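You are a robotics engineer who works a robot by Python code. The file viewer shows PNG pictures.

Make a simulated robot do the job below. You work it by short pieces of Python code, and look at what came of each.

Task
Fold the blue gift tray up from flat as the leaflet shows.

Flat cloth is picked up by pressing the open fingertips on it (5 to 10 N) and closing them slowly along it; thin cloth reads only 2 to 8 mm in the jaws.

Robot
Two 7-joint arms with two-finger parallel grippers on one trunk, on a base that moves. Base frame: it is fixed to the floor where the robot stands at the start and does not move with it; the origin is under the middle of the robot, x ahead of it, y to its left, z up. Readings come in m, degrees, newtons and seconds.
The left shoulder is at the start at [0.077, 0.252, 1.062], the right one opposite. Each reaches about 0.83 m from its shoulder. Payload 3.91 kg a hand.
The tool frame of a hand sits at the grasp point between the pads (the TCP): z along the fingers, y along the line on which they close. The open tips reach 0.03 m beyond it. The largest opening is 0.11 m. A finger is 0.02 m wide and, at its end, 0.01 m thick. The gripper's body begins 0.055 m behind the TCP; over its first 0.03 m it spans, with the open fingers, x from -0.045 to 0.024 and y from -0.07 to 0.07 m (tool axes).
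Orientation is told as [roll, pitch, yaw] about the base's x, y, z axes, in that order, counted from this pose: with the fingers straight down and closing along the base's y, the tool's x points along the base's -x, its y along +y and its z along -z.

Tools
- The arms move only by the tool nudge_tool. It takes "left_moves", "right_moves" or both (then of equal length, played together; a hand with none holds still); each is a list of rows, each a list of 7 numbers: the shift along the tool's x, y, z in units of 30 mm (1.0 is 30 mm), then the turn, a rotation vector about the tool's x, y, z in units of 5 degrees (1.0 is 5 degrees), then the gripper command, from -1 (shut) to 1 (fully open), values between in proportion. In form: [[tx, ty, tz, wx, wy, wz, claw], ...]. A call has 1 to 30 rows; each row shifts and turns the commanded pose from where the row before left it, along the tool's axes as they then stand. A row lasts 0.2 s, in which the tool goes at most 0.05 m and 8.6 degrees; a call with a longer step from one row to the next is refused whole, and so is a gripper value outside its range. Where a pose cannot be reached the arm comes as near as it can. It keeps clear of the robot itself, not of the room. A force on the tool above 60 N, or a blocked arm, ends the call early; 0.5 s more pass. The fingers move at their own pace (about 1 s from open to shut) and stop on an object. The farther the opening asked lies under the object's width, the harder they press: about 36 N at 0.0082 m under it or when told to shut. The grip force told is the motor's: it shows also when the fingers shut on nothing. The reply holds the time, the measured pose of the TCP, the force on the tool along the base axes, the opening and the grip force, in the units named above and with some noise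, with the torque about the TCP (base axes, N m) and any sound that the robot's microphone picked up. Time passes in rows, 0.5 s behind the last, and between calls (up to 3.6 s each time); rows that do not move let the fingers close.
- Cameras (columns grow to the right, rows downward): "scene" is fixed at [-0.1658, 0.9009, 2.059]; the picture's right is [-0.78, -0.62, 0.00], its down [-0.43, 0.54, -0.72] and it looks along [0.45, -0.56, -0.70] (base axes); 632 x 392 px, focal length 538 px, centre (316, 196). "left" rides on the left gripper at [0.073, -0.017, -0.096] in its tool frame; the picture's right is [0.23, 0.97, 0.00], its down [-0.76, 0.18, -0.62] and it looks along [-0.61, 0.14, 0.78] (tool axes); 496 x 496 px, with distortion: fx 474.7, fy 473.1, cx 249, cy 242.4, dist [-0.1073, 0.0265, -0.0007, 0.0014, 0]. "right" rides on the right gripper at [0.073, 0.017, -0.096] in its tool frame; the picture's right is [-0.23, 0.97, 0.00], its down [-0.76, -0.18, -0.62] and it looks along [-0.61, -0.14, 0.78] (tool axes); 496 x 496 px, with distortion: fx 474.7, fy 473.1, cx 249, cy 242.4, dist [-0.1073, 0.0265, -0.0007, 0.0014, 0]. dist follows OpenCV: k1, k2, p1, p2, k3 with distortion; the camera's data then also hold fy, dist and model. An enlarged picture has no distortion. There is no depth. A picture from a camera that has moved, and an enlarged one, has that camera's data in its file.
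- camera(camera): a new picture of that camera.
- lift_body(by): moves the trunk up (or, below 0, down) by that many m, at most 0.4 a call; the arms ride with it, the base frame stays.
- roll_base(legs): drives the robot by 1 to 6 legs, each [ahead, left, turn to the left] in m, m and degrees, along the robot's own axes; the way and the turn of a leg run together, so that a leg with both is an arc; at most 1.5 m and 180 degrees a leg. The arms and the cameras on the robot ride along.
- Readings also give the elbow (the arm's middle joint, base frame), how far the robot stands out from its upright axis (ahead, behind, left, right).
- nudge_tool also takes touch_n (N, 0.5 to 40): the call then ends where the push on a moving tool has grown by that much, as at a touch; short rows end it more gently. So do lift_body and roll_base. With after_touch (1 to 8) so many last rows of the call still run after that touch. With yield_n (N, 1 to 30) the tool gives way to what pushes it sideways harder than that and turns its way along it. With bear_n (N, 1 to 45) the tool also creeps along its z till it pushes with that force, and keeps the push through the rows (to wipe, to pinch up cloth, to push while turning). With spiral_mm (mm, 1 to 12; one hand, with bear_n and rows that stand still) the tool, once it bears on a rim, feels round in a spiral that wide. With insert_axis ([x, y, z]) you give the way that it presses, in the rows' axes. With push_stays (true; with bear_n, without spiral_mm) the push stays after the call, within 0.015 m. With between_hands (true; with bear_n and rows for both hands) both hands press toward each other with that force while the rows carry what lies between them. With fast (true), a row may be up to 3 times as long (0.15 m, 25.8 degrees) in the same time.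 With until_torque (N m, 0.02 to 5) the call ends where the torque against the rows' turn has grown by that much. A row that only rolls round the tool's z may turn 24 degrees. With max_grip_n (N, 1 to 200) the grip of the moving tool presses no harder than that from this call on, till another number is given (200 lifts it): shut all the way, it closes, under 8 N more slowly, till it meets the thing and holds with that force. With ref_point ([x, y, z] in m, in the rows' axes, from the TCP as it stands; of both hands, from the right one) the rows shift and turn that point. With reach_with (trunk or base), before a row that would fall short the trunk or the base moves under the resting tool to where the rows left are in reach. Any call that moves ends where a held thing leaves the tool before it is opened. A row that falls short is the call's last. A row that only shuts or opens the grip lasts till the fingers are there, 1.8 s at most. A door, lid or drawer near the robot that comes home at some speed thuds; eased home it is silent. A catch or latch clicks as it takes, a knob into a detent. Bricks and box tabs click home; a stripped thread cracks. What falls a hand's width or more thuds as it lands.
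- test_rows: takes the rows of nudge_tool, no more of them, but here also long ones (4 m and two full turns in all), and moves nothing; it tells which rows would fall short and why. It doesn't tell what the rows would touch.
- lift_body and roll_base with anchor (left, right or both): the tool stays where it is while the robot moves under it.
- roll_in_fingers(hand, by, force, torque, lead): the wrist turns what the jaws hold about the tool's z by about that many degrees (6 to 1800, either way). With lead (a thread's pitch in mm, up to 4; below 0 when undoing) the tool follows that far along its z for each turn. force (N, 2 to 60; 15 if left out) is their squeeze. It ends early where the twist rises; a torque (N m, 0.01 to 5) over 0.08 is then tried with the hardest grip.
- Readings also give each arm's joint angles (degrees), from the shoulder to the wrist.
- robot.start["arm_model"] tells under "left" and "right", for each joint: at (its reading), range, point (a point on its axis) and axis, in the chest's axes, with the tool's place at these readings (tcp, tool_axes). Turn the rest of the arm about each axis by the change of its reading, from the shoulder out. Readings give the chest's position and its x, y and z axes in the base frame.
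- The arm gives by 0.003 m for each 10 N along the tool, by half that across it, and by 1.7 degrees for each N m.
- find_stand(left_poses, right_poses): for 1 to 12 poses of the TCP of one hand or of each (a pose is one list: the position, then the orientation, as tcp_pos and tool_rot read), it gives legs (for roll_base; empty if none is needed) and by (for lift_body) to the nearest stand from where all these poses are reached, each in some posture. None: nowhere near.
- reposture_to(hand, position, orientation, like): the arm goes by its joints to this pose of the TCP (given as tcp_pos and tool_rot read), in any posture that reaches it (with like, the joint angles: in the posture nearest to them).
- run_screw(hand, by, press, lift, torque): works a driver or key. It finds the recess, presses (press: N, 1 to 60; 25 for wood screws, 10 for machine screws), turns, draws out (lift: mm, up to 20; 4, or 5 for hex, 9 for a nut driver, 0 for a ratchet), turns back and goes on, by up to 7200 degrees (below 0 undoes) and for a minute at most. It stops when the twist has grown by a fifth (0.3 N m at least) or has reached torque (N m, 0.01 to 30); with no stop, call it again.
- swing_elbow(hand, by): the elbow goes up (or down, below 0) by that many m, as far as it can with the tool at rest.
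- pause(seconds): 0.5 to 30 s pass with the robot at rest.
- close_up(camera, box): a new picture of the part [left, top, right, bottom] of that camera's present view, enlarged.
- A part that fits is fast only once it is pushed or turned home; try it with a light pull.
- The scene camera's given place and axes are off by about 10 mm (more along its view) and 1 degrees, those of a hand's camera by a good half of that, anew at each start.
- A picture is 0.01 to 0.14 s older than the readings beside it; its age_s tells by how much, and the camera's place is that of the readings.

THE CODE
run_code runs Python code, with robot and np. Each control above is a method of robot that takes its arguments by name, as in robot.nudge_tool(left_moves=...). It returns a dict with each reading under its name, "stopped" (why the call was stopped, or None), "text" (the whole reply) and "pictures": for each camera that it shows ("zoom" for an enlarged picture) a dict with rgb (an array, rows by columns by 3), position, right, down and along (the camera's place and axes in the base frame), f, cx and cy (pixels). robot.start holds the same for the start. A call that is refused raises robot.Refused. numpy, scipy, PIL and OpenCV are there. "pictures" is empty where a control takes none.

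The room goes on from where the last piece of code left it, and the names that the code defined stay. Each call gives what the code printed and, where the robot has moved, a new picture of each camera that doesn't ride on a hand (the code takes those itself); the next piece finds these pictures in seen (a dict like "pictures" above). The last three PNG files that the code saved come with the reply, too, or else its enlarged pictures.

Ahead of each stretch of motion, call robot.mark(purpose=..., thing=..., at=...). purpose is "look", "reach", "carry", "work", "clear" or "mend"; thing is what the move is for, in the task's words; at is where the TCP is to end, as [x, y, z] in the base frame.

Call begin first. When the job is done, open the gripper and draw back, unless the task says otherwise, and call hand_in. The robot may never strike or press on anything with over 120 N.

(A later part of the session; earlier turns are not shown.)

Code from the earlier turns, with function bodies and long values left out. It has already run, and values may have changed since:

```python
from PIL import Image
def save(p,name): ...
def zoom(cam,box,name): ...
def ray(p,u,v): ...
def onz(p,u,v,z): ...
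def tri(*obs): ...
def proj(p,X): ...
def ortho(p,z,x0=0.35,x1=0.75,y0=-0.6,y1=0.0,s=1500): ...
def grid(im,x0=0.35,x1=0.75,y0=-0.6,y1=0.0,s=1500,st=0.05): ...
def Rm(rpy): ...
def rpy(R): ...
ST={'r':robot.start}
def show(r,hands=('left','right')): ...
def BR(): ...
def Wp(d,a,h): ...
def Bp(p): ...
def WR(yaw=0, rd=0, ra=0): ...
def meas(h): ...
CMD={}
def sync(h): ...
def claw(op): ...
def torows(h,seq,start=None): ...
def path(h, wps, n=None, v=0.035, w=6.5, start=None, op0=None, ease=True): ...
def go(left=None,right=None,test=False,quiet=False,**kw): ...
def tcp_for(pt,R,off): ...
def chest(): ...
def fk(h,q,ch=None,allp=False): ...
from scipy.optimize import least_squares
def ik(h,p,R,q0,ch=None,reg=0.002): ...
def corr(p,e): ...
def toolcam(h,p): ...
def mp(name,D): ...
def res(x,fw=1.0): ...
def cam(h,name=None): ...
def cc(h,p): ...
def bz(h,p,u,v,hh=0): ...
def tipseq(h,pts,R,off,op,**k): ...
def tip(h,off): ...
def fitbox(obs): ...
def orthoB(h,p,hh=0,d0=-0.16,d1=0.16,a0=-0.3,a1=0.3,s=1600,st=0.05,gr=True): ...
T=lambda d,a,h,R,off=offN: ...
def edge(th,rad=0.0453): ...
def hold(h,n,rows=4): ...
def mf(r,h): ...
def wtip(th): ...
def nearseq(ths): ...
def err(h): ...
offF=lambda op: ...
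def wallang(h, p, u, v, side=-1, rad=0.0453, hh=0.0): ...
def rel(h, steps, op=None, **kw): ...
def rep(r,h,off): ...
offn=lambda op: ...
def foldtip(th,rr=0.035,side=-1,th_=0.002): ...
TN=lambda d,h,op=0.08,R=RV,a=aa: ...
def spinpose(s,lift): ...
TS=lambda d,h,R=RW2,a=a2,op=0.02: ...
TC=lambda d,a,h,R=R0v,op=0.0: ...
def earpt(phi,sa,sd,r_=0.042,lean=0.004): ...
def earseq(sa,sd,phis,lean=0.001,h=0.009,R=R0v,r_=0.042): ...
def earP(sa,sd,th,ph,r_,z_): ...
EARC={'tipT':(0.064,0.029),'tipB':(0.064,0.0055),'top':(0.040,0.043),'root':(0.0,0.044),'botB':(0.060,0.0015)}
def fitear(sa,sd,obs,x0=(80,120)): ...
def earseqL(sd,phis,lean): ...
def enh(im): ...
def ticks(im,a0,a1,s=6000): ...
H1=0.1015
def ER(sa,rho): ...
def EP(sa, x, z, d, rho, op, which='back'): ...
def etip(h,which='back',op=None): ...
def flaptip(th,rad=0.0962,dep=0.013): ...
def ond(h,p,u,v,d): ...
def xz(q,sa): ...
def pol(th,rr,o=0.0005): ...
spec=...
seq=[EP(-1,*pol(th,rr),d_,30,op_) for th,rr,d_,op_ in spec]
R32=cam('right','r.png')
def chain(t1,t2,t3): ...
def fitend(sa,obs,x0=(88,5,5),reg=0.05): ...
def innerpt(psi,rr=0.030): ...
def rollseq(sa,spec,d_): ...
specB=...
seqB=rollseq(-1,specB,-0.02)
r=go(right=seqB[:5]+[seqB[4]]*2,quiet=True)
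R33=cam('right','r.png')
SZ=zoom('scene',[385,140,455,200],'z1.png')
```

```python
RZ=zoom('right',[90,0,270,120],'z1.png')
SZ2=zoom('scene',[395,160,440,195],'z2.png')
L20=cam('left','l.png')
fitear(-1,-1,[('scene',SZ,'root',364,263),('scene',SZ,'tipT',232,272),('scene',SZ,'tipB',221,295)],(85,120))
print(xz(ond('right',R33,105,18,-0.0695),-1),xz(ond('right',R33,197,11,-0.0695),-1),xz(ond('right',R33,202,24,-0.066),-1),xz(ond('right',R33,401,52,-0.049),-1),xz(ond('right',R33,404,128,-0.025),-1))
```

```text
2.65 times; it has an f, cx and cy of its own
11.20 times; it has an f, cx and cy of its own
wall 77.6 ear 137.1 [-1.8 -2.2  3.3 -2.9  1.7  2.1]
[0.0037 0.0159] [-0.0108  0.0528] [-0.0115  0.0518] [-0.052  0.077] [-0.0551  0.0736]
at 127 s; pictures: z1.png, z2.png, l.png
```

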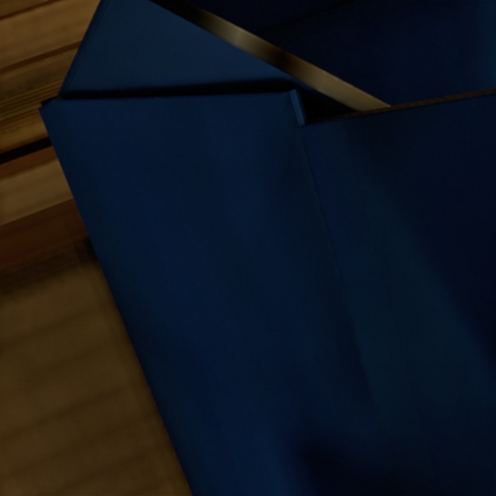

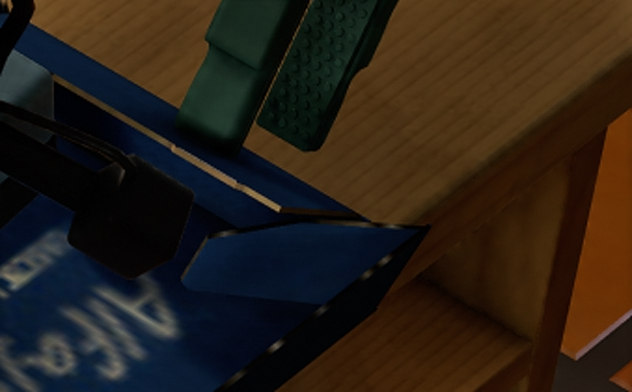

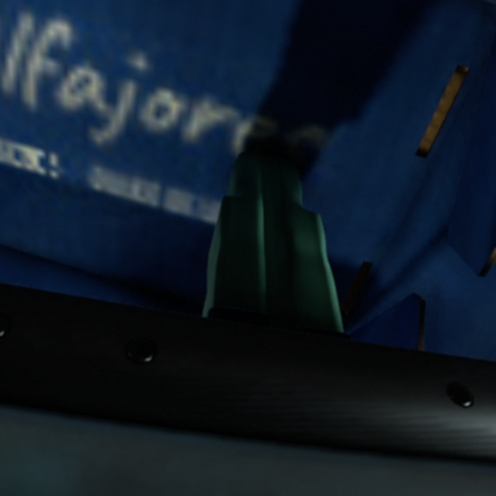

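```python
print(BR().T@err('right'))
dd=-0.02
seq=[EP(-1,-0.0285,0.0545,dd,30,0.042,'in'),EP(-1,-0.026,0.0515,dd,30,0.038,'in'),EP(-1,-0.0235,0.048,dd,30,0.034,'in')]
r=go(right=seq+[seq[-1]]*2,quiet=True); rep(r,'right',[0,0,0.03]); print(etip('right','in'),etip('right','out'))
R34=cam('right','r.png'); SZ=zoom('scene',[385,140,455,200],'z1.png')
```

```text
[0.0005 0.0014 0.0011]
128.2 None tip [-0.02   -0.0906  0.0408] F [0.2 0.9 4.9] T [ 0.18 -0.04  0.03] op 0.0339 1.4 | other F [-1.7  2.6 25.1] [0.0031 0.0559 0.0307]
[-0.0255  0.0494 -0.02  ] [ 0.0037  0.0322 -0.0201]
6.53 times; it has an f, cx and cy of its own
at 128 s; pictures: scene, r.png, z1.png
```

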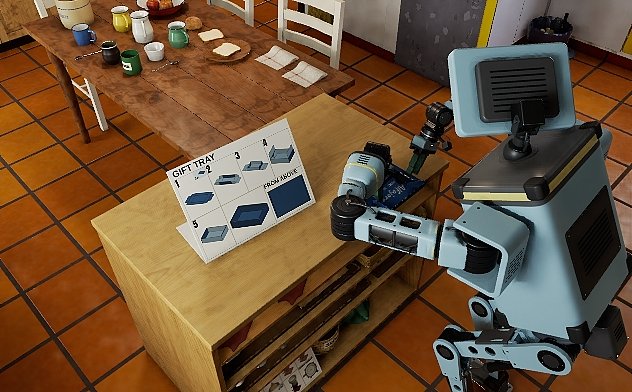

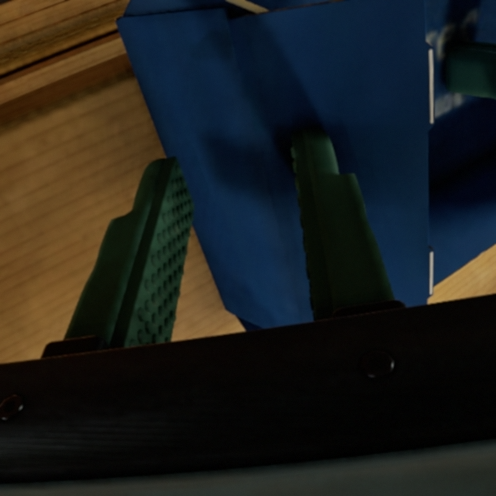

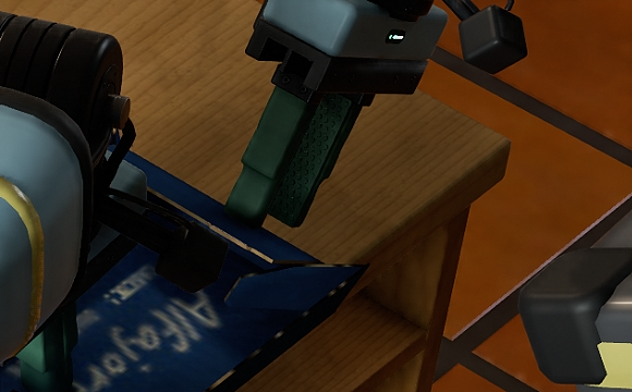

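```python
RZ=zoom('right',[100,0,300,100],'z1.png')
SZ2=zoom('scene',[395,160,440,195],'z2.png')
RZ2=zoom('right',[190,240,496,350],'z3.png')
print(bz('right',R34,118,19,-0.001),bz('right',R34,227,308,-0.001))
```

```text
2.39 times; it has an f, cx and cy of its own
11.20 times; it has an f, cx and cy of its own
1.58 times; it has an f, cx and cy of its own
[-0.0662 -0.1014 -0.001 ] [ 0.0705 -0.1005 -0.001 ]
at 128 s; pictures: z1.png, z2.png, z3.png
```

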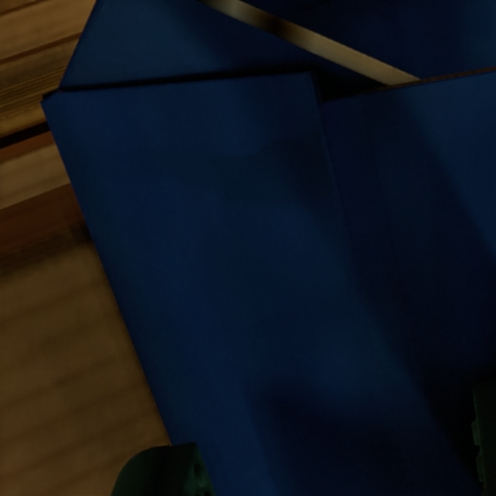

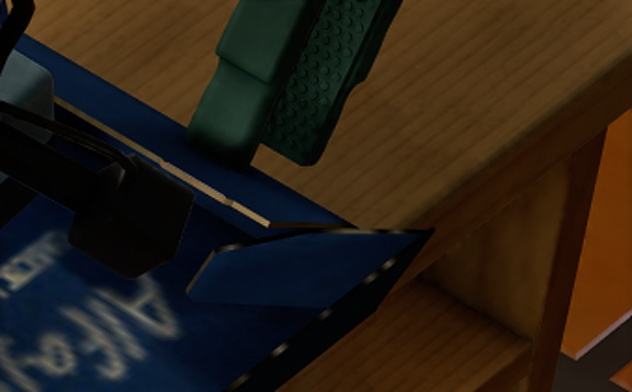

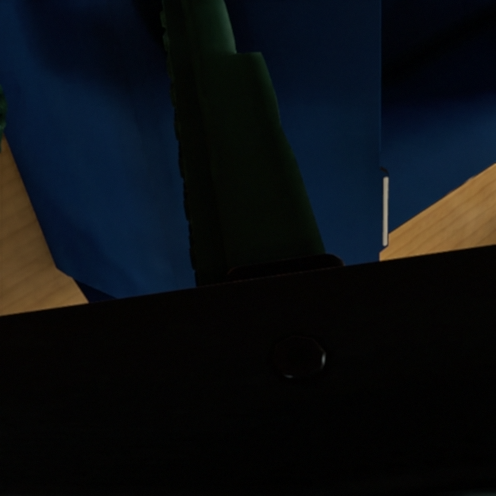

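```python
def triB(*obs):
    X,e=tri(*[(cc(h,p),u,v) for h,p,u,v in obs]); return Bp(X),np.round(e,4)
print(triB(('right',R34,430,48),('scene',SZ2,228,203)),triB(('right',R34,431,123),('scene',SZ2,162,162)))
print('H2',xz(ond('right',RZ,312,71,-0.066),-1),'H3',xz(ond('right',RZ,323,101,-0.0635),-1))
print('tab',xz(ond('right',R34,430,48,-0.046),-1),xz(ond('right',R34,431,296,0.050),-1), 'tip(scene)',xz(ond('scene',SZ2,268,225,-0.063),-1))
fitear(-1,-1,[('scene',SZ2,'root',433,231),('scene',SZ2,'tipT',216,250),('scene',SZ2,'tipB',187,291)],(80,135))
```

```text
(array([-0.0465, -0.0397,  0.0685]), array([0.0012, 0.0012])) (array([-0.0228, -0.0394,  0.069 ]), array([0.0001, 0.0001]))
H2 [-0.0198  0.0382] H3 [-0.0188  0.0414]
tab [-0.0607  0.0701] [-0.0617  0.0702] tip(scene) [-0.0625  0.0694]
wall 73.3 ear 141.3 [-1.5 -0.8  0.7 -2.   3.7  1.1]
at 128 s; pictures: none, as the robot has not moved
```

```python
print(BR().T@err('right'))
seq=[EP(-1,-0.027,0.055,dd,30,0.04,'in'),EP(-1,-0.034,0.062,dd,30,0.048,'in'),EP(-1,-0.042,0.0675,dd,30,0.055,'in')]
robot.mark(purpose='mend',thing='blue gift tray (right inner wall, better leverage)',at=list(seq[-1][0]))
r=go(right=seq+[seq[-1]]*2,quiet=True); rep(r,'right',[0,0,0.03]); print(etip('right','in'),etip('right','out'))
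R35=cam('right','r.png'); SZ2=zoom('scene',[395,155,440,195],'z2.png')
```

```text
[0.0001 0.0019 0.0012]
129.4 None tip [-0.02   -0.0825  0.0545] F [ 0.4 -0.6  0.4] T [ 0.   -0.02 -0.01] op 0.0551 0.0 | other F [-2.9  2.5 25. ] [0.0031 0.0559 0.0307]
[-0.043   0.0682 -0.02  ] [ 0.0049  0.0409 -0.02  ]
9.80 times; it has an f, cx and cy of its own
at 130 s; pictures: scene, r.png, z2.png
```

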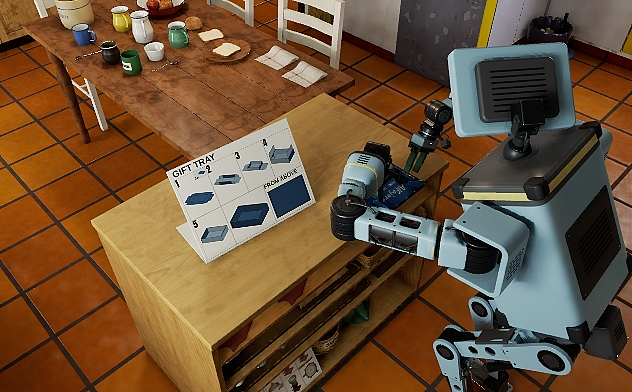

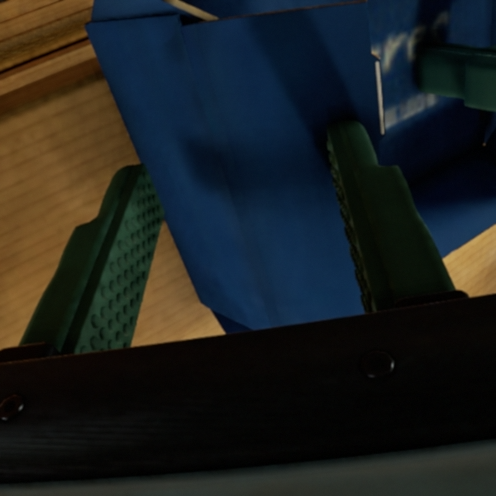

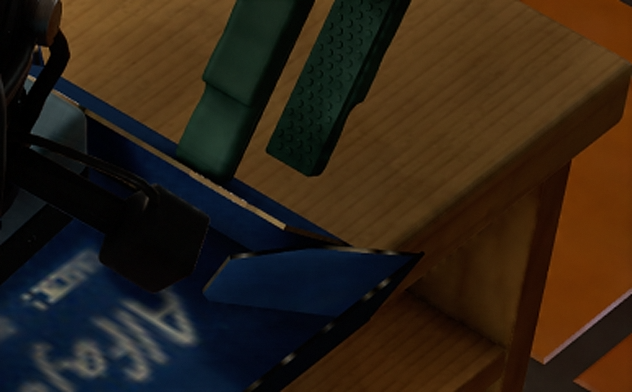

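```python
def shape(h,p,H2uv,tipuv,dH=-0.066,dT=-0.0605):
    sa=1 if h=='left' else -1
    A_=xz(ond(h,p,*H2uv,dH),sa); B_=xz(ond(h,p,*tipuv,dT),sa)
    A2=A_/np.linalg.norm(A_)*0.047
    print('H2',A_.round(4),'tip',B_.round(4),'H1 %.0f abs %.0f len %.4f'%(np.degrees(np.arctan2(A_[1],A_[0])),np.degrees(np.arctan2(*(B_-A_)[::-1]))%360,np.linalg.norm(B_-A_)))
shape('right',R35,(178,14),(367,2))
print(triB(('right',R35,378,58),('scene',SZ2,243,204)))
seq=[EP(-1,-0.0425,0.064,dd,30,0.055,'in'),EP(-1,-0.042,0.0605,dd,30,0.055,'in'),EP(-1,-0.041,0.057,dd,30,0.0515,'in')]
robot.mark(purpose='work',thing='blue gift tray (fold the right inner wall in)',at=list(seqB[-1][0]))
r=go(right=seq+[seq[-1]]*2,quiet=True); rep(r,'right',[0,0,0.03]); print(etip('right','in'),etip('right','out'))
R36=cam('right','r.png'); SZ2=zoom('scene',[395,155,440,195],'z2.png')
```

```text
H2 [-0.0213  0.0325] tip [-0.0595  0.0698] H1 123 abs 136 len 0.0534
(array([-0.0461, -0.0434,  0.0744]), array([0.0006, 0.0006]))
130.7 None tip [-0.0193 -0.0817  0.0453] F [-0.   0.3  3.1] T [ 0.09 -0.02  0.02] op 0.0511 0.9 | other F [-2.8  2.7 25.2] [0.0031 0.0559 0.0307]
[-0.0419  0.0582 -0.0193] [ 0.0023  0.0325 -0.0193]
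9.80 times; it has an f, cx and cy of its own
at 131 s; pictures: scene, r.png, z2.png
```

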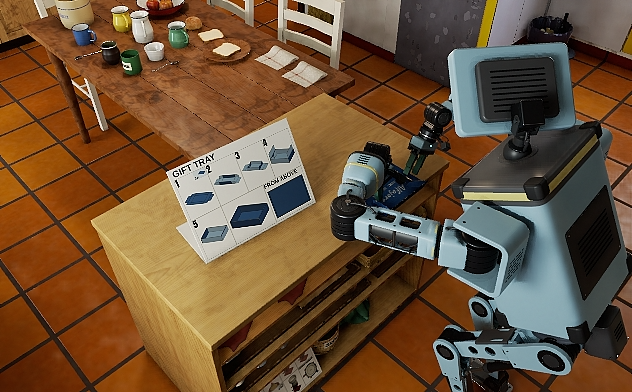

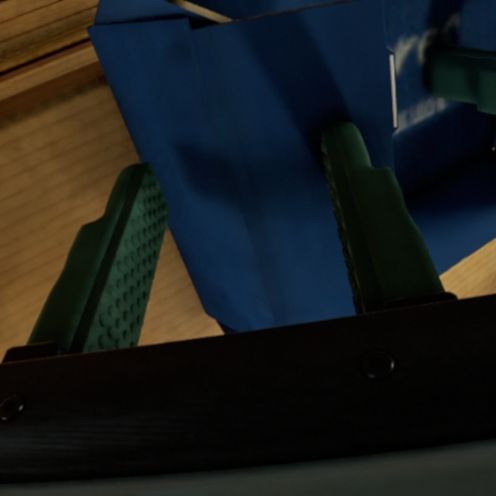

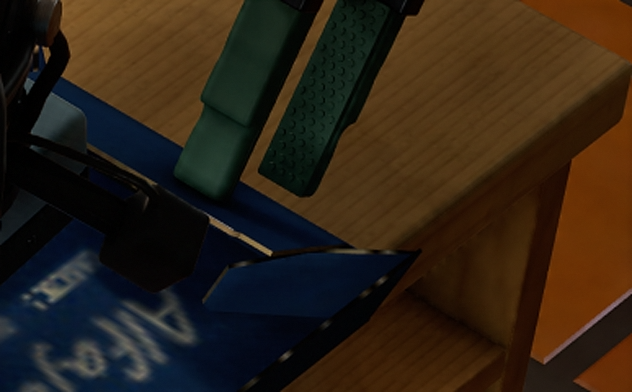

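```python
def oncyl(h,p,u,v,sa,c=(0,-0.0008),rad=0.0475):
    o,dr=ray(cc(h,p),u,v); o=Bp(o); dr=BR().T@dr
    oo=np.array([sa*o[1]-H1-c[0],o[2]-c[1]]); dd_=np.array([sa*dr[1],dr[2]])
    a_=dd_@dd_;b_=2*oo@dd_;c_=oo@oo-rad**2; t=(-b_-np.sqrt(max(0,b_*b_-4*a_*c_)))/(2*a_); q=oo+t*dd_
    return np.array(c)+q,round(float(np.degrees(np.arctan2(q[1],q[0]))%360),1),round(float(o[0]+t*dr[0]),4)
RZ=zoom('right',[80,0,260,100],'z1.png')
for P_,uv in ((R33,(197,11)),(R34,(227,8)),(R35,(178,14)),(R36,(187,17))): print(oncyl('right',P_,*uv,-1))
print(triB(('right',R36,392,55),('scene',SZ2,235,233)))
fitear(-1,-1,[('scene',SZ2,'root',419,251),('scene',SZ2,'tipT',226,268),('scene',SZ2,'tipB',202,300)],(80,135))
```

```text
2.64 times; it has an f, cx and cy of its own
(array([-0.0139,  0.0446]), 107.1, -0.0679)
(array([-0.018 ,  0.0432]), 112.2, -0.0667)
(array([-0.0177,  0.0433]), 111.9, -0.068)
(array([-0.0179,  0.0432]), 112.1, -0.0676)
(array([-0.0465, -0.0381,  0.0664]), array([0.001, 0.001]))
wall 73.5 ear 140.5 [-2.4 -1.   2.3 -4.   3.7  2.8]
at 131 s; pictures: z1.png
```

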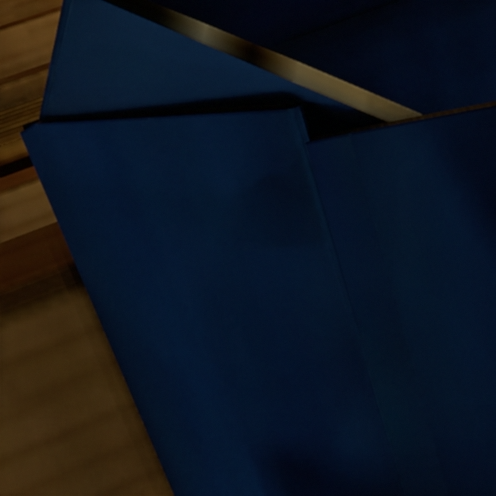

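```python
print(BR().T@err('right'))
def EE_(sa,x,z,d,rho,op,inset=0.0035):
    R=ER(sa,rho); return (tcp_for(Wp(d,sa*(H1+x),z),R,[0,-sa*(op/2+inset),0.03]),R,op)
def ectr(h,inset=0.0035):
    sa=1 if h=='left' else -1; op=ST['r'][h+'_opening']; t=tip(h,[0,-sa*(op/2+inset),0.03]); return np.array([sa*t[1]-H1,t[2],t[0]]).round(4)
sync('right'); p,R=CMD['right']; CMD['right']=(p-np.array([0,0,0.0012]),R)
d1=-0.006
seq=[EE_(-1,-0.048,0.064,-0.017,29,0.056),EE_(-1,-0.053,0.067,-0.012,27,0.061),EE_(-1,-0.057,0.069,-0.008,22,0.066),EE_(-1,-0.0585,0.0695,d1,15,0.066),EE_(-1,-0.0585,0.0695,d1,8,0.066)]
go(right=seq,test=True)
```

```text
[0.0007 0.0011 0.0012]
every row is in reach
at 131 s; pictures: scene
```

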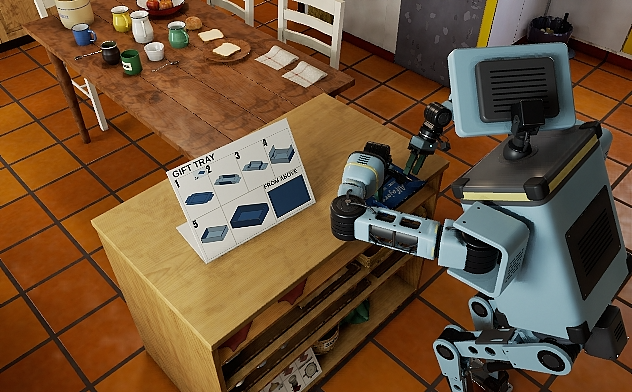

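```python
robot.mark(purpose='mend',thing='blue gift tray (right inner wall, fingertip onto its edge)',at=list(seq[-1][0]))
r=go(right=seq[:3]+[seq[2]]*2,quiet=True); rep(r,'right',[0,0,0.03]); print(ectr('right'),etip('right','in'))
R37=cam('right','r.png'); SZ2=zoom('scene',[395,155,440,195],'z2.png'); RZ=zoom('right',[310,70,440,200],'z1.png')
```

```text
131.8 None tip [-0.0077 -0.0798  0.0555] F [-0.9 -0.8  1.1] T [0.05 0.01 0.01] op 0.0661 0.3 | other F [-2.2  2.7 24.9] [0.0031 0.0559 0.0307]
[-0.0557  0.069  -0.0076] [-0.0524  0.0677 -0.0076]
9.80 times; it has an f, cx and cy of its own
3.66 times; it has an f, cx and cy of its own
at 132 s; pictures: scene, r.png, z2.png, z1.png
```

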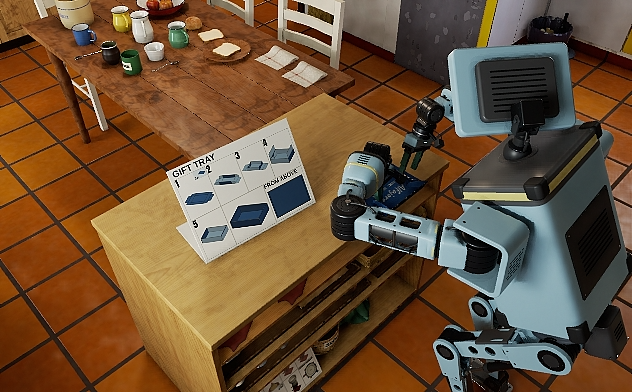

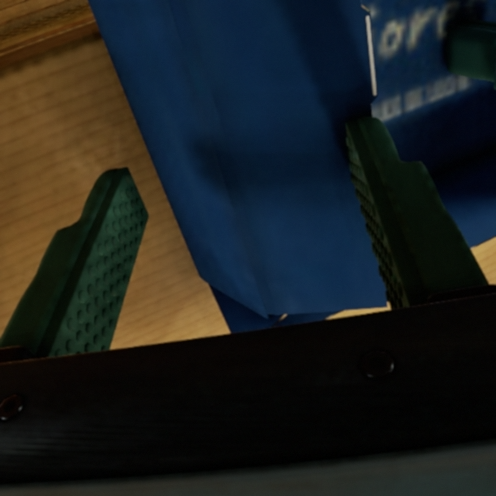

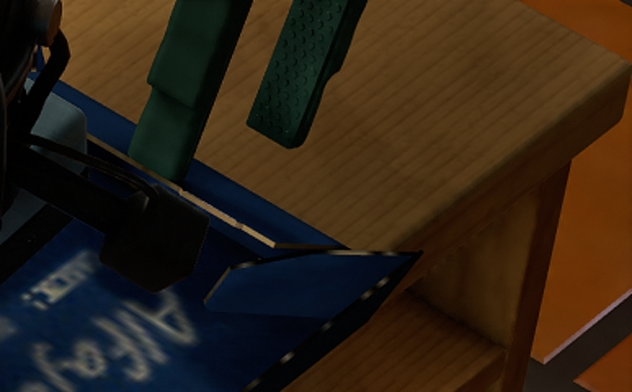

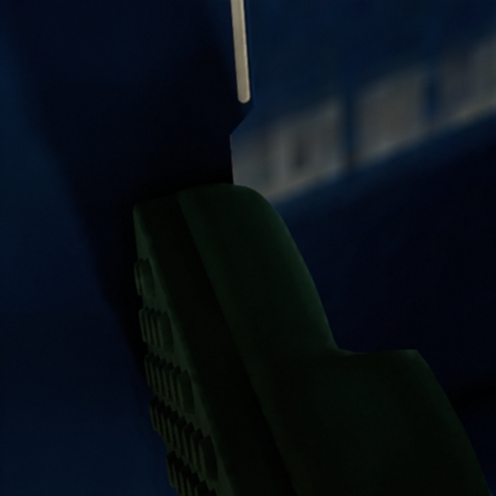

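```python
sync('right')
seq=[EE_(-1,-0.059,0.0702,d1,21,0.066),EE_(-1,-0.0592,0.0699,d1,14,0.066),EE_(-1,-0.0592,0.0697,d1,7,0.066)]
r=go(right=seq+[seq[2]]*2,quiet=True); rep(r,'right',[0,0,0.03]); print(ectr('right'),etip('right','in'))
R38=cam('right','r.png'); SZ2=zoom('scene',[395,155,440,195],'z2.png'); RZ=zoom('right',[310,70,440,200],'z1.png')
```

```text
132.9 None tip [-0.0061 -0.0769  0.0657] F [-0.9  0.3  1.2] T [0.13 0.04 0.02] op 0.0662 0.5 | other F [-2.4  2.4 24.8] [0.0031 0.0558 0.0307]
[-0.0609  0.0703 -0.006 ] [-0.0574  0.0699 -0.0061]
9.80 times; it has an f, cx and cy of its own
3.66 times; it has an f, cx and cy of its own
at 133 s; pictures: scene, r.png, z2.png, z1.png
```

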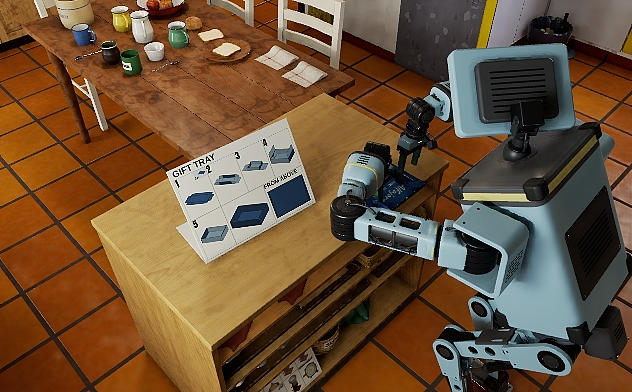

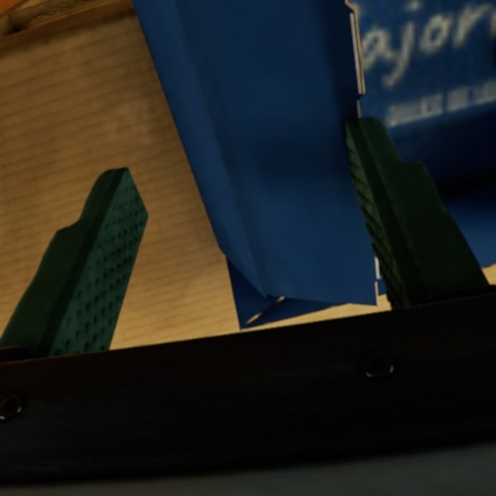

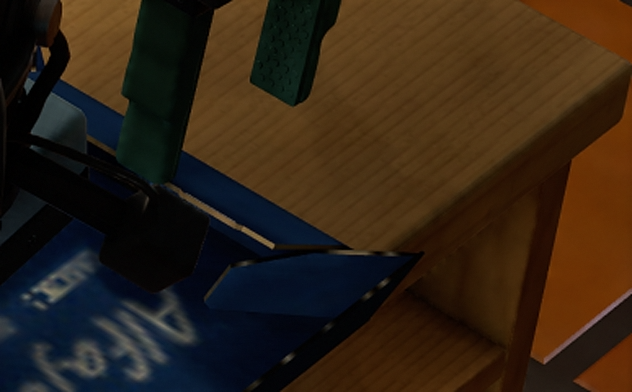

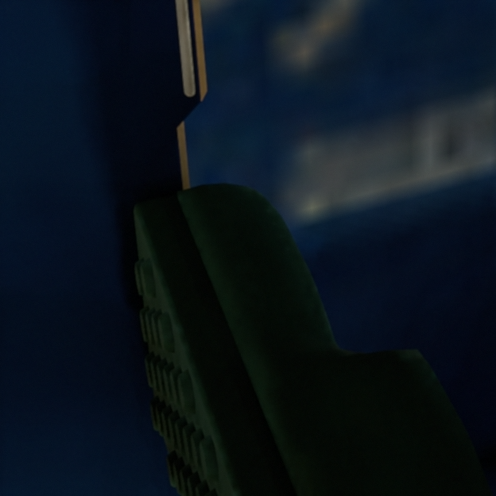

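```python
sync('right')
def polr(th,rr): return rr*np.cos(np.radians(th)),rr*np.sin(np.radians(th))
seq=[EE_(-1,*polr(th,rr),d1,7,0.066) for th,rr in ((128,0.0925),(124.5,0.092),(121,0.0915))]
robot.mark(purpose='work',thing='blue gift tray (fold the right inner wall in)',at=list(EP(-1,-0.006,0.016,d1,0,0.007,'in')[0]))
r=go(right=seq+[seq[2]]*2,quiet=True); rep(r,'right',[0,0,0.03]); print(ectr('right'),polr(121,0.0915))
R39=cam('right','r.png'); SZ2=zoom('scene',[395,155,440,195],'z2.png'); RZ=zoom('right',[310,70,440,200],'z1.png')
```

```text
134.0 None tip [-0.0053 -0.0907  0.0729] F [-0.2  0.9  2.2] T [ 0.1  -0.05  0.01] op 0.0662 1.1 | other F [-2.3  2.7 24.7] [0.0031 0.0558 0.0307]
[-0.0471  0.0776 -0.0053] (np.float64(-0.047125983854269964), np.float64(0.07843080801424328))
9.80 times; it has an f, cx and cy of its own
3.66 times; it has an f, cx and cy of its own
at 134 s; pictures: scene, r.png, z2.png, z1.png
```

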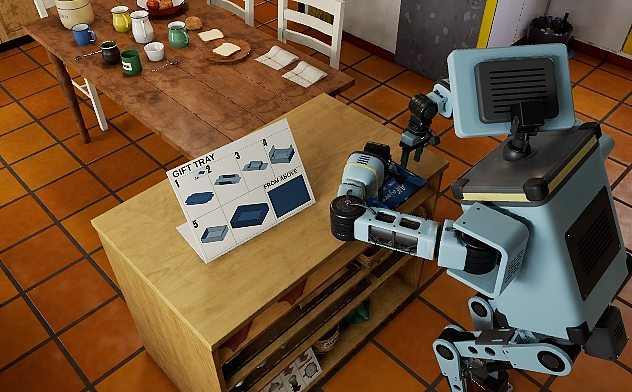

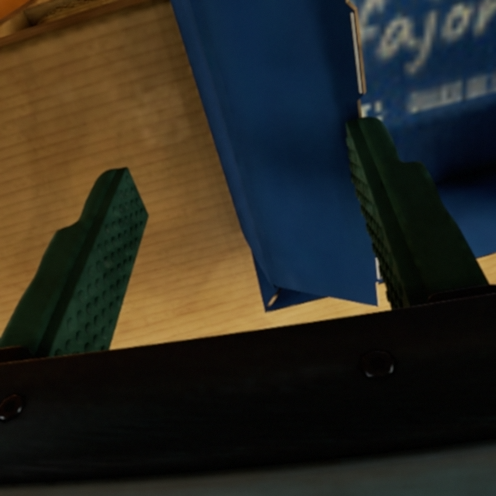

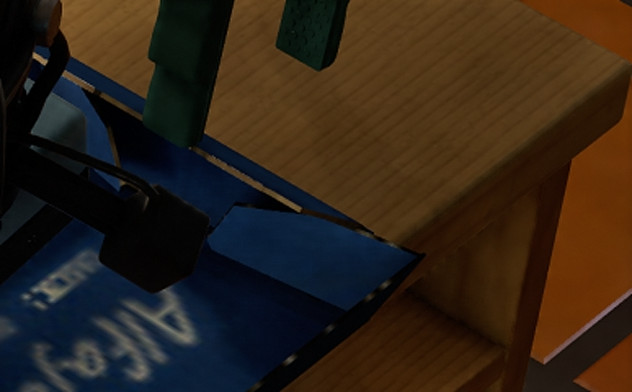

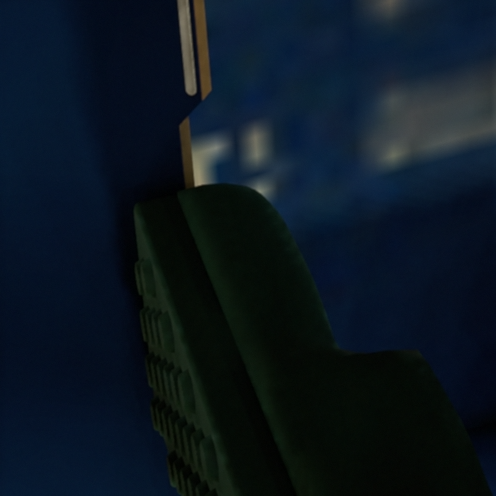

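```python
sync('right')
pts=[(-0.042,0.078),(-0.0375,0.0775),tuple(innerpt(60,0.0448)+[0.0003,0]),tuple(innerpt(68,0.0448)+[0.0003,0])]
seq=[EE_(-1,*q,d1,rho,0.066) for q,rho in zip(pts,(7,8,10,12))]
r=go(right=seq+[seq[-1]]*2,quiet=True); rep(r,'right',[0,0,0.03]); print(ectr('right'),pts[-1])
R40=cam('right','r.png'); SZ2=zoom('scene',[395,155,440,195],'z2.png'); RZ=zoom('right',[310,70,440,200],'z1.png')
```

```text
135.3 None tip [-0.0067 -0.0942  0.0608] F [1.8 0.5 2.4] T [ 0.1   0.02 -0.02] op 0.0662 0.7 | other F [-3.   2.5 24.6] [0.0031 0.0558 0.0307]
[-0.0432  0.0682 -0.0068] (np.float64(-0.04373411592721308), np.float64(0.06786931033146149))
9.80 times; it has an f, cx and cy of its own
3.66 times; it has an f, cx and cy of its own
at 135 s; pictures: scene, r.png, z2.png, z1.png
```

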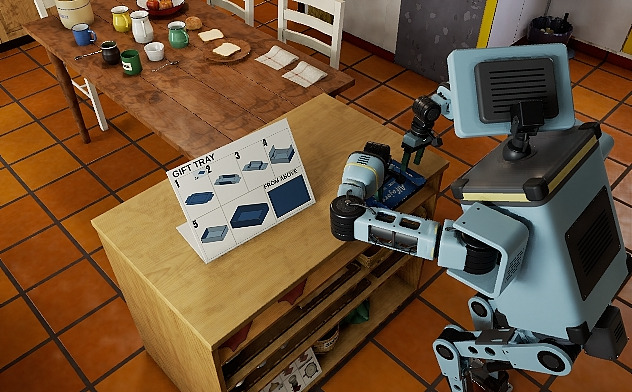

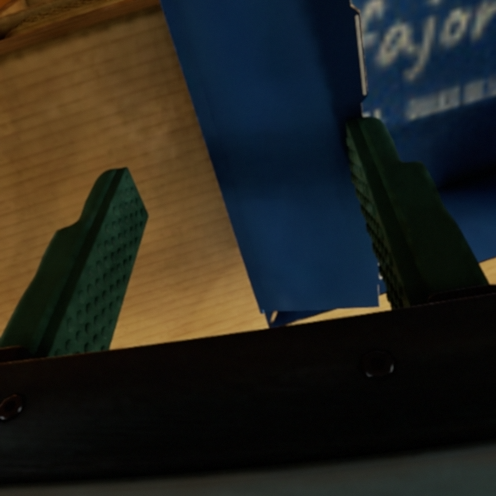

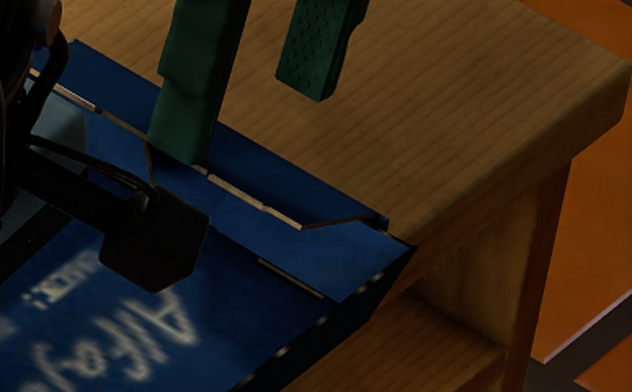

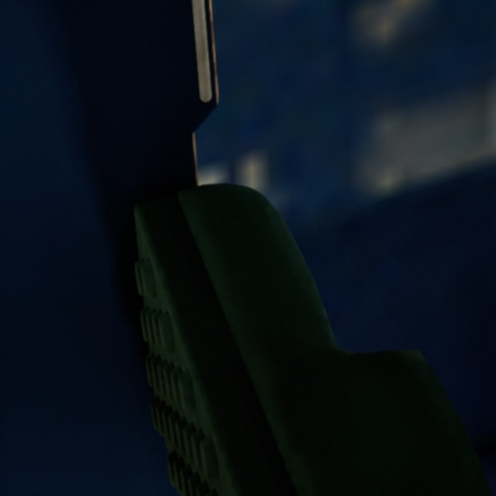

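```python
sync('right')
specC=[(-0.0422,0.059,12,0.056),(-0.043,0.0503,11,0.049),(-0.041,0.0419,8,0.043),(-0.0364,0.0346,5,0.0376),(-0.031,0.0288,2,0.032)]
seq=[EP(-1,x_,z_,d1,rho,op_,'in') for x_,z_,rho,op_ in specC]
go(right=seq,test=True)
r=go(right=seq[:3]+[seq[2]]*2,quiet=True); rep(r,'right',[0,0,0.03]); print(etip('right','in'),etip('right','out'))
R41=cam('right','r.png'); SZ2=zoom('scene',[395,155,440,195],'z2.png')
```

```text
every row is in reach
136.4 None tip [-0.0062 -0.0829  0.0422] F [-0.7 -1.7  8.2] T [ 0.13  0.01 -0.01] op 0.0425 0.0 | other F [-2.3  2.6 26.2] [0.0031 0.0557 0.0307]
[-0.0396  0.0453 -0.0063] [ 0.0024  0.0391 -0.0062]
9.80 times; it has an f, cx and cy of its own
at 136 s; pictures: scene, r.png, z2.png
```

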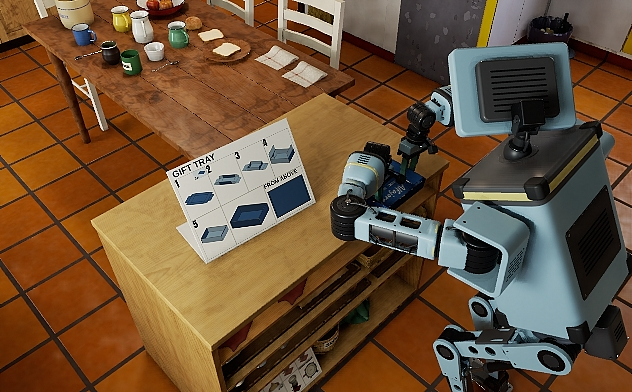

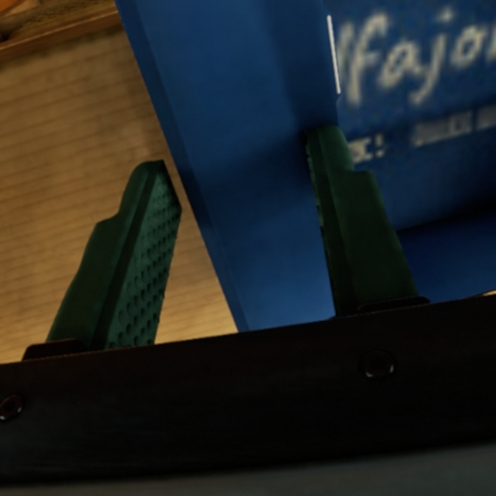

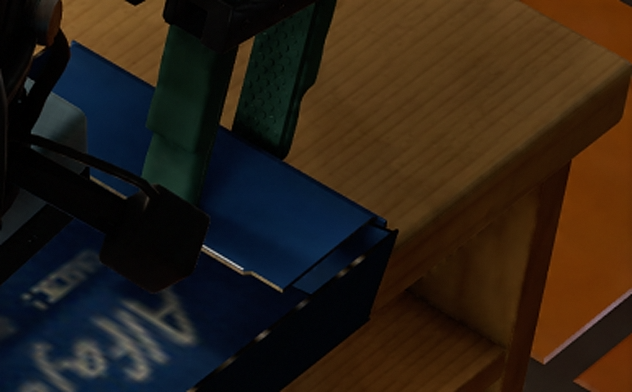

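```python
def gam(p,name,g=0.55):
    im=(255*(p['rgb']/255.)**g).astype(np.uint8); Image.fromarray(im).save(name)
SZ3=zoom('scene',[410,170,432,190],'z1.png'); gam(SZ3,'z1.png')
SZ4=zoom('scene',[385,150,425,185],'z2.png'); gam(SZ4,'z2.png')
RZ=zoom('right',[130,130,430,350],'z3.png'); gam(RZ,'z3.png')
print(r['text'])
```

```text
16.00 times; it has an f, cx and cy of its own
11.20 times; it has an f, cx and cy of its own
1.62 times; it has an f, cx and cy of its own
clock: 136.4
left_tcp_pos: [0.4755, -0.2588, 0.8317]
left_tool_rot: [-10.2, -0.4, -7.7]
left_contact_force: [-1.2, 2.6, 25.9]
left_mean force: [-1.96, 2.91, 26.17]
left_still pressing with: 25
left_torque: [0.13, 0.11, -0.02]
left_opening: 0.0
left_finger_force: 28.0
left_joint angles: [116.5, 24.8, -91.8, 95.8, -91.7, 76.9, -111.8]
left_elbow: [0.3778, 0.0677, 1.0384]
right_tcp_pos: [0.4475, -0.3993, 0.8729]
right_tool_rot: [8.4, -0.1, -7.4]
right_contact_force: [-1.2, -2.8, 7.3]
right_mean force: [-0.93, -1.62, 8.25]
right_torque: [0.13, -0.01, -0.01]
right_opening: 0.0425
right_finger_force: 0.0
right_joint angles: [124.9, 31.5, -95.6, 103.2, 94.2, -77.5, 73.2]
right_elbow: [0.2951, -0.6898, 1.0807]
right joints allow a turn about the tool's z of: [100.0, -240.0]
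trunk travel left (down, up): [-0.33, 0.185]
robot x, y, heading: [-0.0431, -0.2643, -5.5]
stands out: [0.561, 0.312, 0.427, 0.465]
chest position: [0.0159, -0.2656, 1.0784]
chest axes: [[0.847, -0.0794, -0.5256], [0.0933, 0.9956, 0.0], [0.5233, -0.049, 0.8507]]
at 136 s; pictures: z1.png, z2.png, z3.png
```

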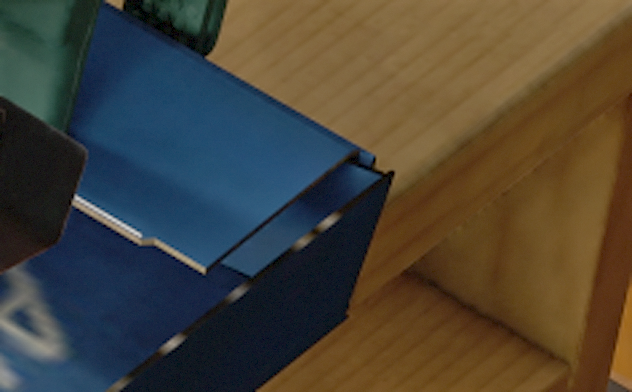

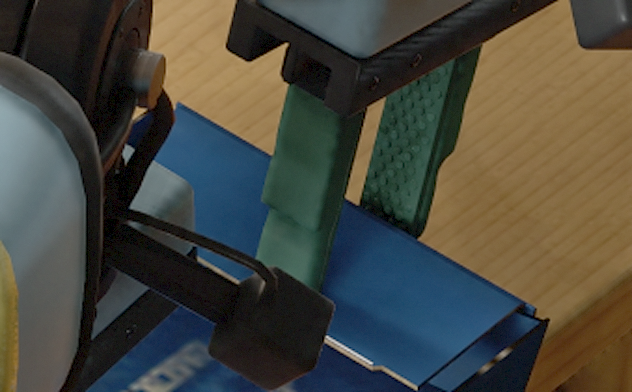

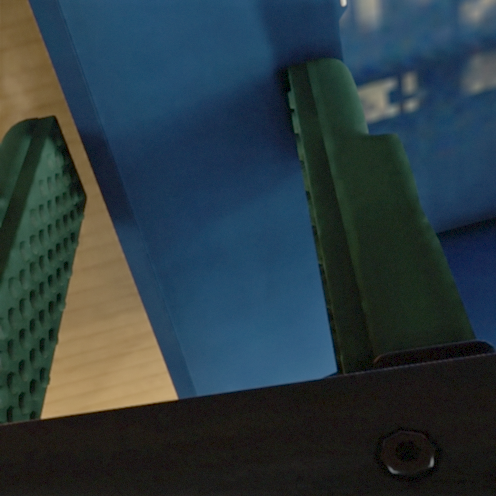

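```python
b0=ond('scene',SZ3,348,316,-0.0718); print('base corner',xz(b0,-1))
for n,(u,v,d_) in dict(tip=(206,271,-0.063),H3=(358,150,-0.066),H2=(373,166,-0.0685),wall=(393,173,-0.0718)).items(): print(n,xz(ond('scene',SZ3,u,v,d_),-1))
print('wall corner at z=.0445',bz('scene',SZ3,393,173,0.0445),'base at z=-.001',bz('scene',SZ3,348,316,-0.001))
print('ear bottom',bz('scene',SZ3,252,278,0.001),bz('scene',SZ3,222,267,0.001))
print('far H3',xz(ond('scene',SZ4,178,104,0.066),-1))
print('H2 line',oncyl('right',RZ,110,225,-1),oncyl('right',RZ,178,400,-1),oncyl('right',R41,122,20,-1))
for uv in ((329,17),(340,93)): print('tab',[xz(bz('right',R41,*uv,hh),-1).round(4) for hh in (0.04,0.045)], bz('right',R41,*uv,0.043)[0])
print(triB(('right',R41,329,17),('scene',SZ3,142,238)))
```

```text
base corner [-0.0064  0.0054]
tip [-0.0521  0.0421]
H3 [-0.0049  0.0486]
H2 [-0.0018  0.0437]
wall [0.0012 0.0419]
wall corner at z=.0445 [-0.0733 -0.1001  0.0445] base at z=-.001 [-0.0682 -0.1013 -0.001 ]
ear bottom [-0.0471 -0.0944  0.001 ] [-0.0403 -0.0926  0.001 ]
far H3 [-0.01    0.0529]
H2 line (array([-0.0008,  0.0467]), 90.9, 0.0046) (array([-0.0015,  0.0467]), 91.8, 0.0581) (array([-0.0009,  0.0467]), 91.1, -0.0596)
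tab [array([-0.0526,  0.04  ]), array([-0.0514,  0.045 ])] -0.04618926828489064
tab [array([-0.053,  0.04 ]), array([-0.0518,  0.045 ])] -0.02469317143746441
(array([-0.046 , -0.0492,  0.0409]), array([0.0003, 0.0003]))
at 136 s; pictures: none, as the robot has not moved
```

```python
fitear(-1,1,[('scene',SZ2,'tipT',147,141),('scene',SZ2,'tipB',155,186)],(80,100))
fitear(-1,1,[('scene',SZ2,'tipT',110,135),('scene',SZ2,'top',88,93)],(80,120))
for ph in (90,110,130,150):
    print(ph,[proj(cc('scene',SZ4),Wp(*earP(-1,1,88,ph,*EARC[n])))[0].round() for n in ('root','top','tipT','tipB')])
SZ5=zoom('scene',[388,155,412,178],'z1.png'); gam(SZ5,'z1.png',0.5)
L21=cam('left'); gam(L21,'l.png',0.6)
```

```text
wall 73.9 ear 109.0 [ 0.3 -5.5 -0.1  6. ]
wall 72.7 ear 120.5 [  2.9   8.9  -3.7 -11.1]
90 [array([176., 107.]), array([276., 164.]), array([333., 232.]), array([326., 290.])]
110 [array([176., 107.]), array([242., 181.]), array([279., 259.]), array([273., 317.])]
130 [array([176., 107.]), array([200., 189.]), array([212., 272.]), array([206., 330.])]
150 [array([176., 107.]), array([155., 187.]), array([140., 269.]), array([135., 327.])]
16.00 times; it has an f, cx and cy of its own
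at 136 s; pictures: z1.png, l.png
```

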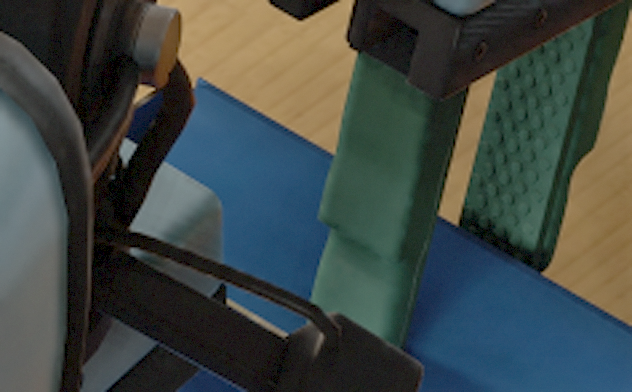

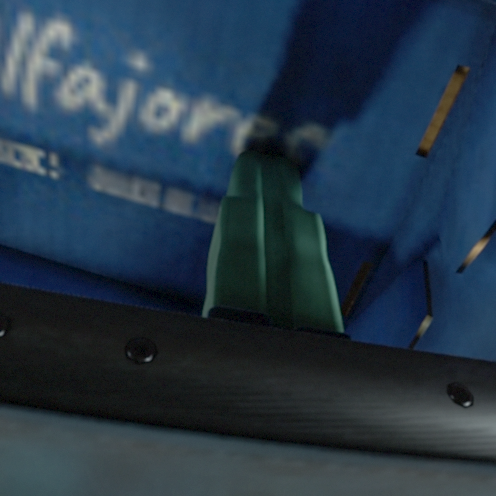

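```python
for i in range(2):
    r=robot.pause(seconds=1.0); ST['r']=r; rep(r,'right',[0,0,0.03]); print(etip('right','in'))
SZ3=zoom('scene',[410,170,432,190],'z1.png'); gam(SZ3,'z1.png')
L22=cam('left'); gam(L22,'l.png',0.6)
fitear(1,1,[('left',L22,'tipT',430,317),('left',L22,'tipB',427,262)],(85,85))
```

```text
137.4 None tip [-0.0062 -0.083   0.0418] F [-0.6 -2.5  7.5] T [0.14 0.05 0.05] op 0.0425 0.0 | other F [-2.5  3.3 25.3] [0.0031 0.0557 0.0307]
[-0.0395  0.0449 -0.0062]
138.4 None tip [-0.0051 -0.0811  0.0406] F [-0.3 -2.   6.8] T [ 0.06 -0.02 -0.01] op 0.0425 0.1 | other F [-2.7  3.4 25.1] [0.0031 0.0557 0.0307]
[-0.0415  0.0437 -0.0051]
16.00 times; it has an f, cx and cy of its own
wall 84.7 ear 81.3 [ 1.3  0.5 -1.5 -0.4]
at 138 s; pictures: scene, z1.png, l.png
```

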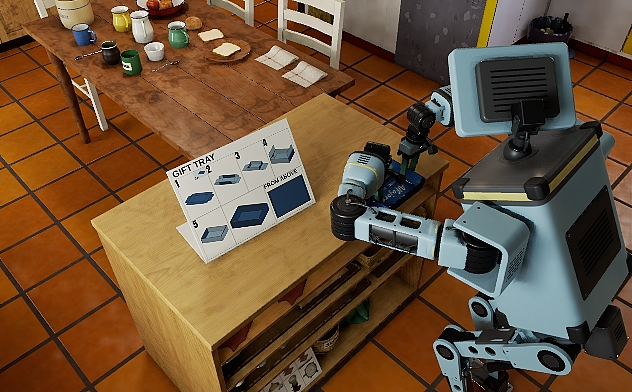

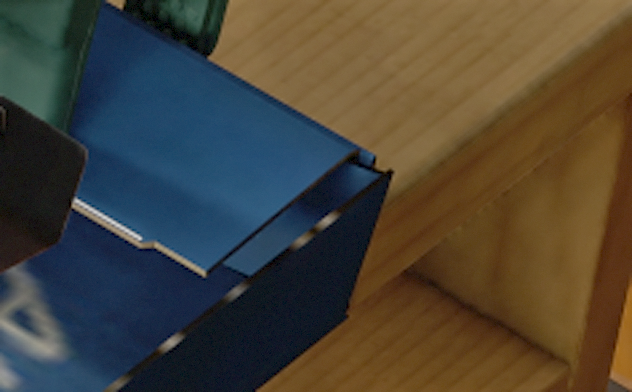

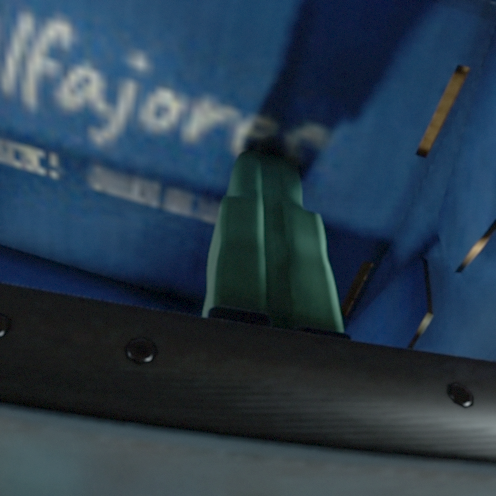

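```python
R42=cam('right'); RZ=zoom('right',[380,180,496,310],'z1.png'); gam(RZ,'z1.png',0.5)
LZ=zoom('left',[330,170,496,370],'z2.png'); gam(LZ,'z2.png',0.5)
SZ6=zoom('scene',[345,175,425,235],'z3.png'); gam(SZ6,'z3.png',0.6)
```

```text
3.69 times; it has an f, cx and cy of its own
2.39 times; it has an f, cx and cy of its own
6.53 times; it has an f, cx and cy of its own
at 138 s; pictures: z1.png, z2.png, z3.png
```

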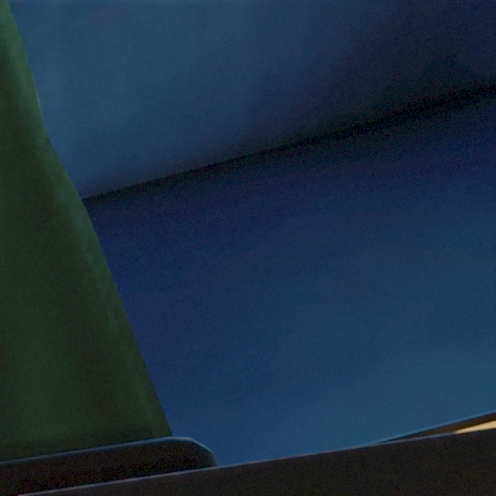

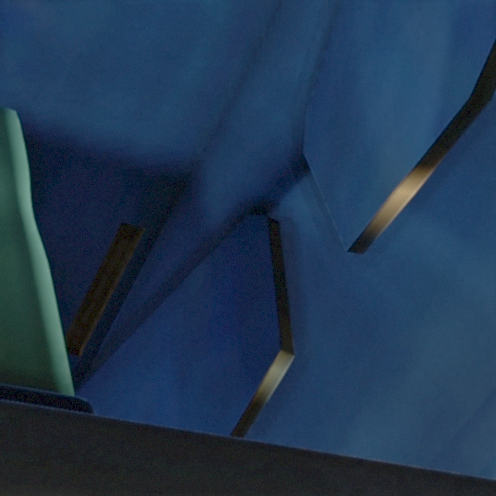

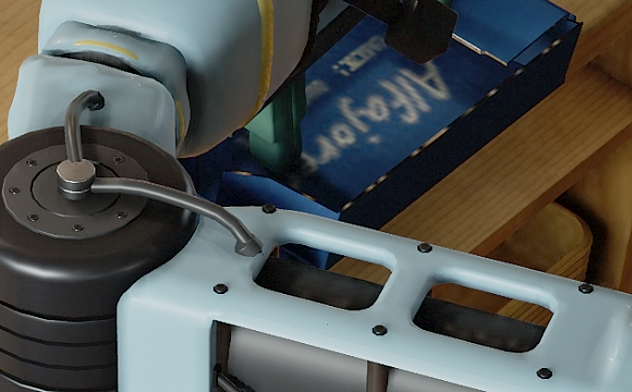

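```python
b1=bz('right',RZ,85,199); b2=bz('right',RZ,490,92); print('far crease',b1,b2)
for uv in ((380,441),(490,414)):
    t_=bz('right',RZ,*uv,0.0445); print('far top',t_,np.degrees(np.arctan2(0.0453,t_[0]-(b1[0]+b2[0])/2)))
fitear(1,1,[('left',LZ,'tipT',281,352),('left',LZ,'tipB',269,219),('left',LZ,'botB',252,212)],(85,85))
fitear(1,-1,[('left',LZ,'tipT',348,251),('left',LZ,'tipB',304,153),('left',LZ,'top',470,97)],(85,85))
for uv in ((582,23),(340,212)): print('near top',bz('scene',SZ6,*uv,0.0445))
for uv in ((564,82),(390,236)): print('near bottom',bz('scene',SZ6,*uv,-0.0008))
```

```text
far crease [ 0.0688 -0.0206  0.    ] [0.0687 0.0319 0.    ]
far top [ 0.0748 -0.005   0.0445] 82.29783431511781
far top [0.075  0.0073 0.0445] 82.0641115130143
wall 85.6 ear 82.0 [ 3.2 -1.1 -1.1 -1.5 -3.5  4.9]
wall 84.2 ear 84.4 [ -3.9 -16.9  -1.3 -22.6  16.3  -3.3]
near top [-0.073  -0.1     0.0445]
near top [-0.074   0.0981  0.0445]
near bottom [-0.0683 -0.1008 -0.0008]
near bottom [-0.0765  0.0551 -0.0008]
at 138 s; pictures: none, as the robot has not moved
```

```python
r=robot.pause(seconds=5.0); ST['r']=r; rep(r,'right',[0,0,0.03]); print(etip('right','in'))
LZb=zoom('left',[330,170,496,370],'z2.png'); gam(LZb,'z2.png',0.5)
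SZ3b=zoom('scene',[410,170,432,190],'z1.png'); gam(SZ3b,'z1.png')
```

```text
143.4 None tip [-0.0062 -0.0818  0.0401] F [-0.2 -2.   5.3] T [ 0.09 -0.04  0.01] op 0.0424 0.1 | other F [-2.7  3.2 25.1] [0.0024 0.0556 0.031 ]
[-0.0407  0.0431 -0.0063]
2.39 times; it has an f, cx and cy of its own
16.00 times; it has an f, cx and cy of its own
at 143 s; pictures: scene, z2.png, z1.png
```

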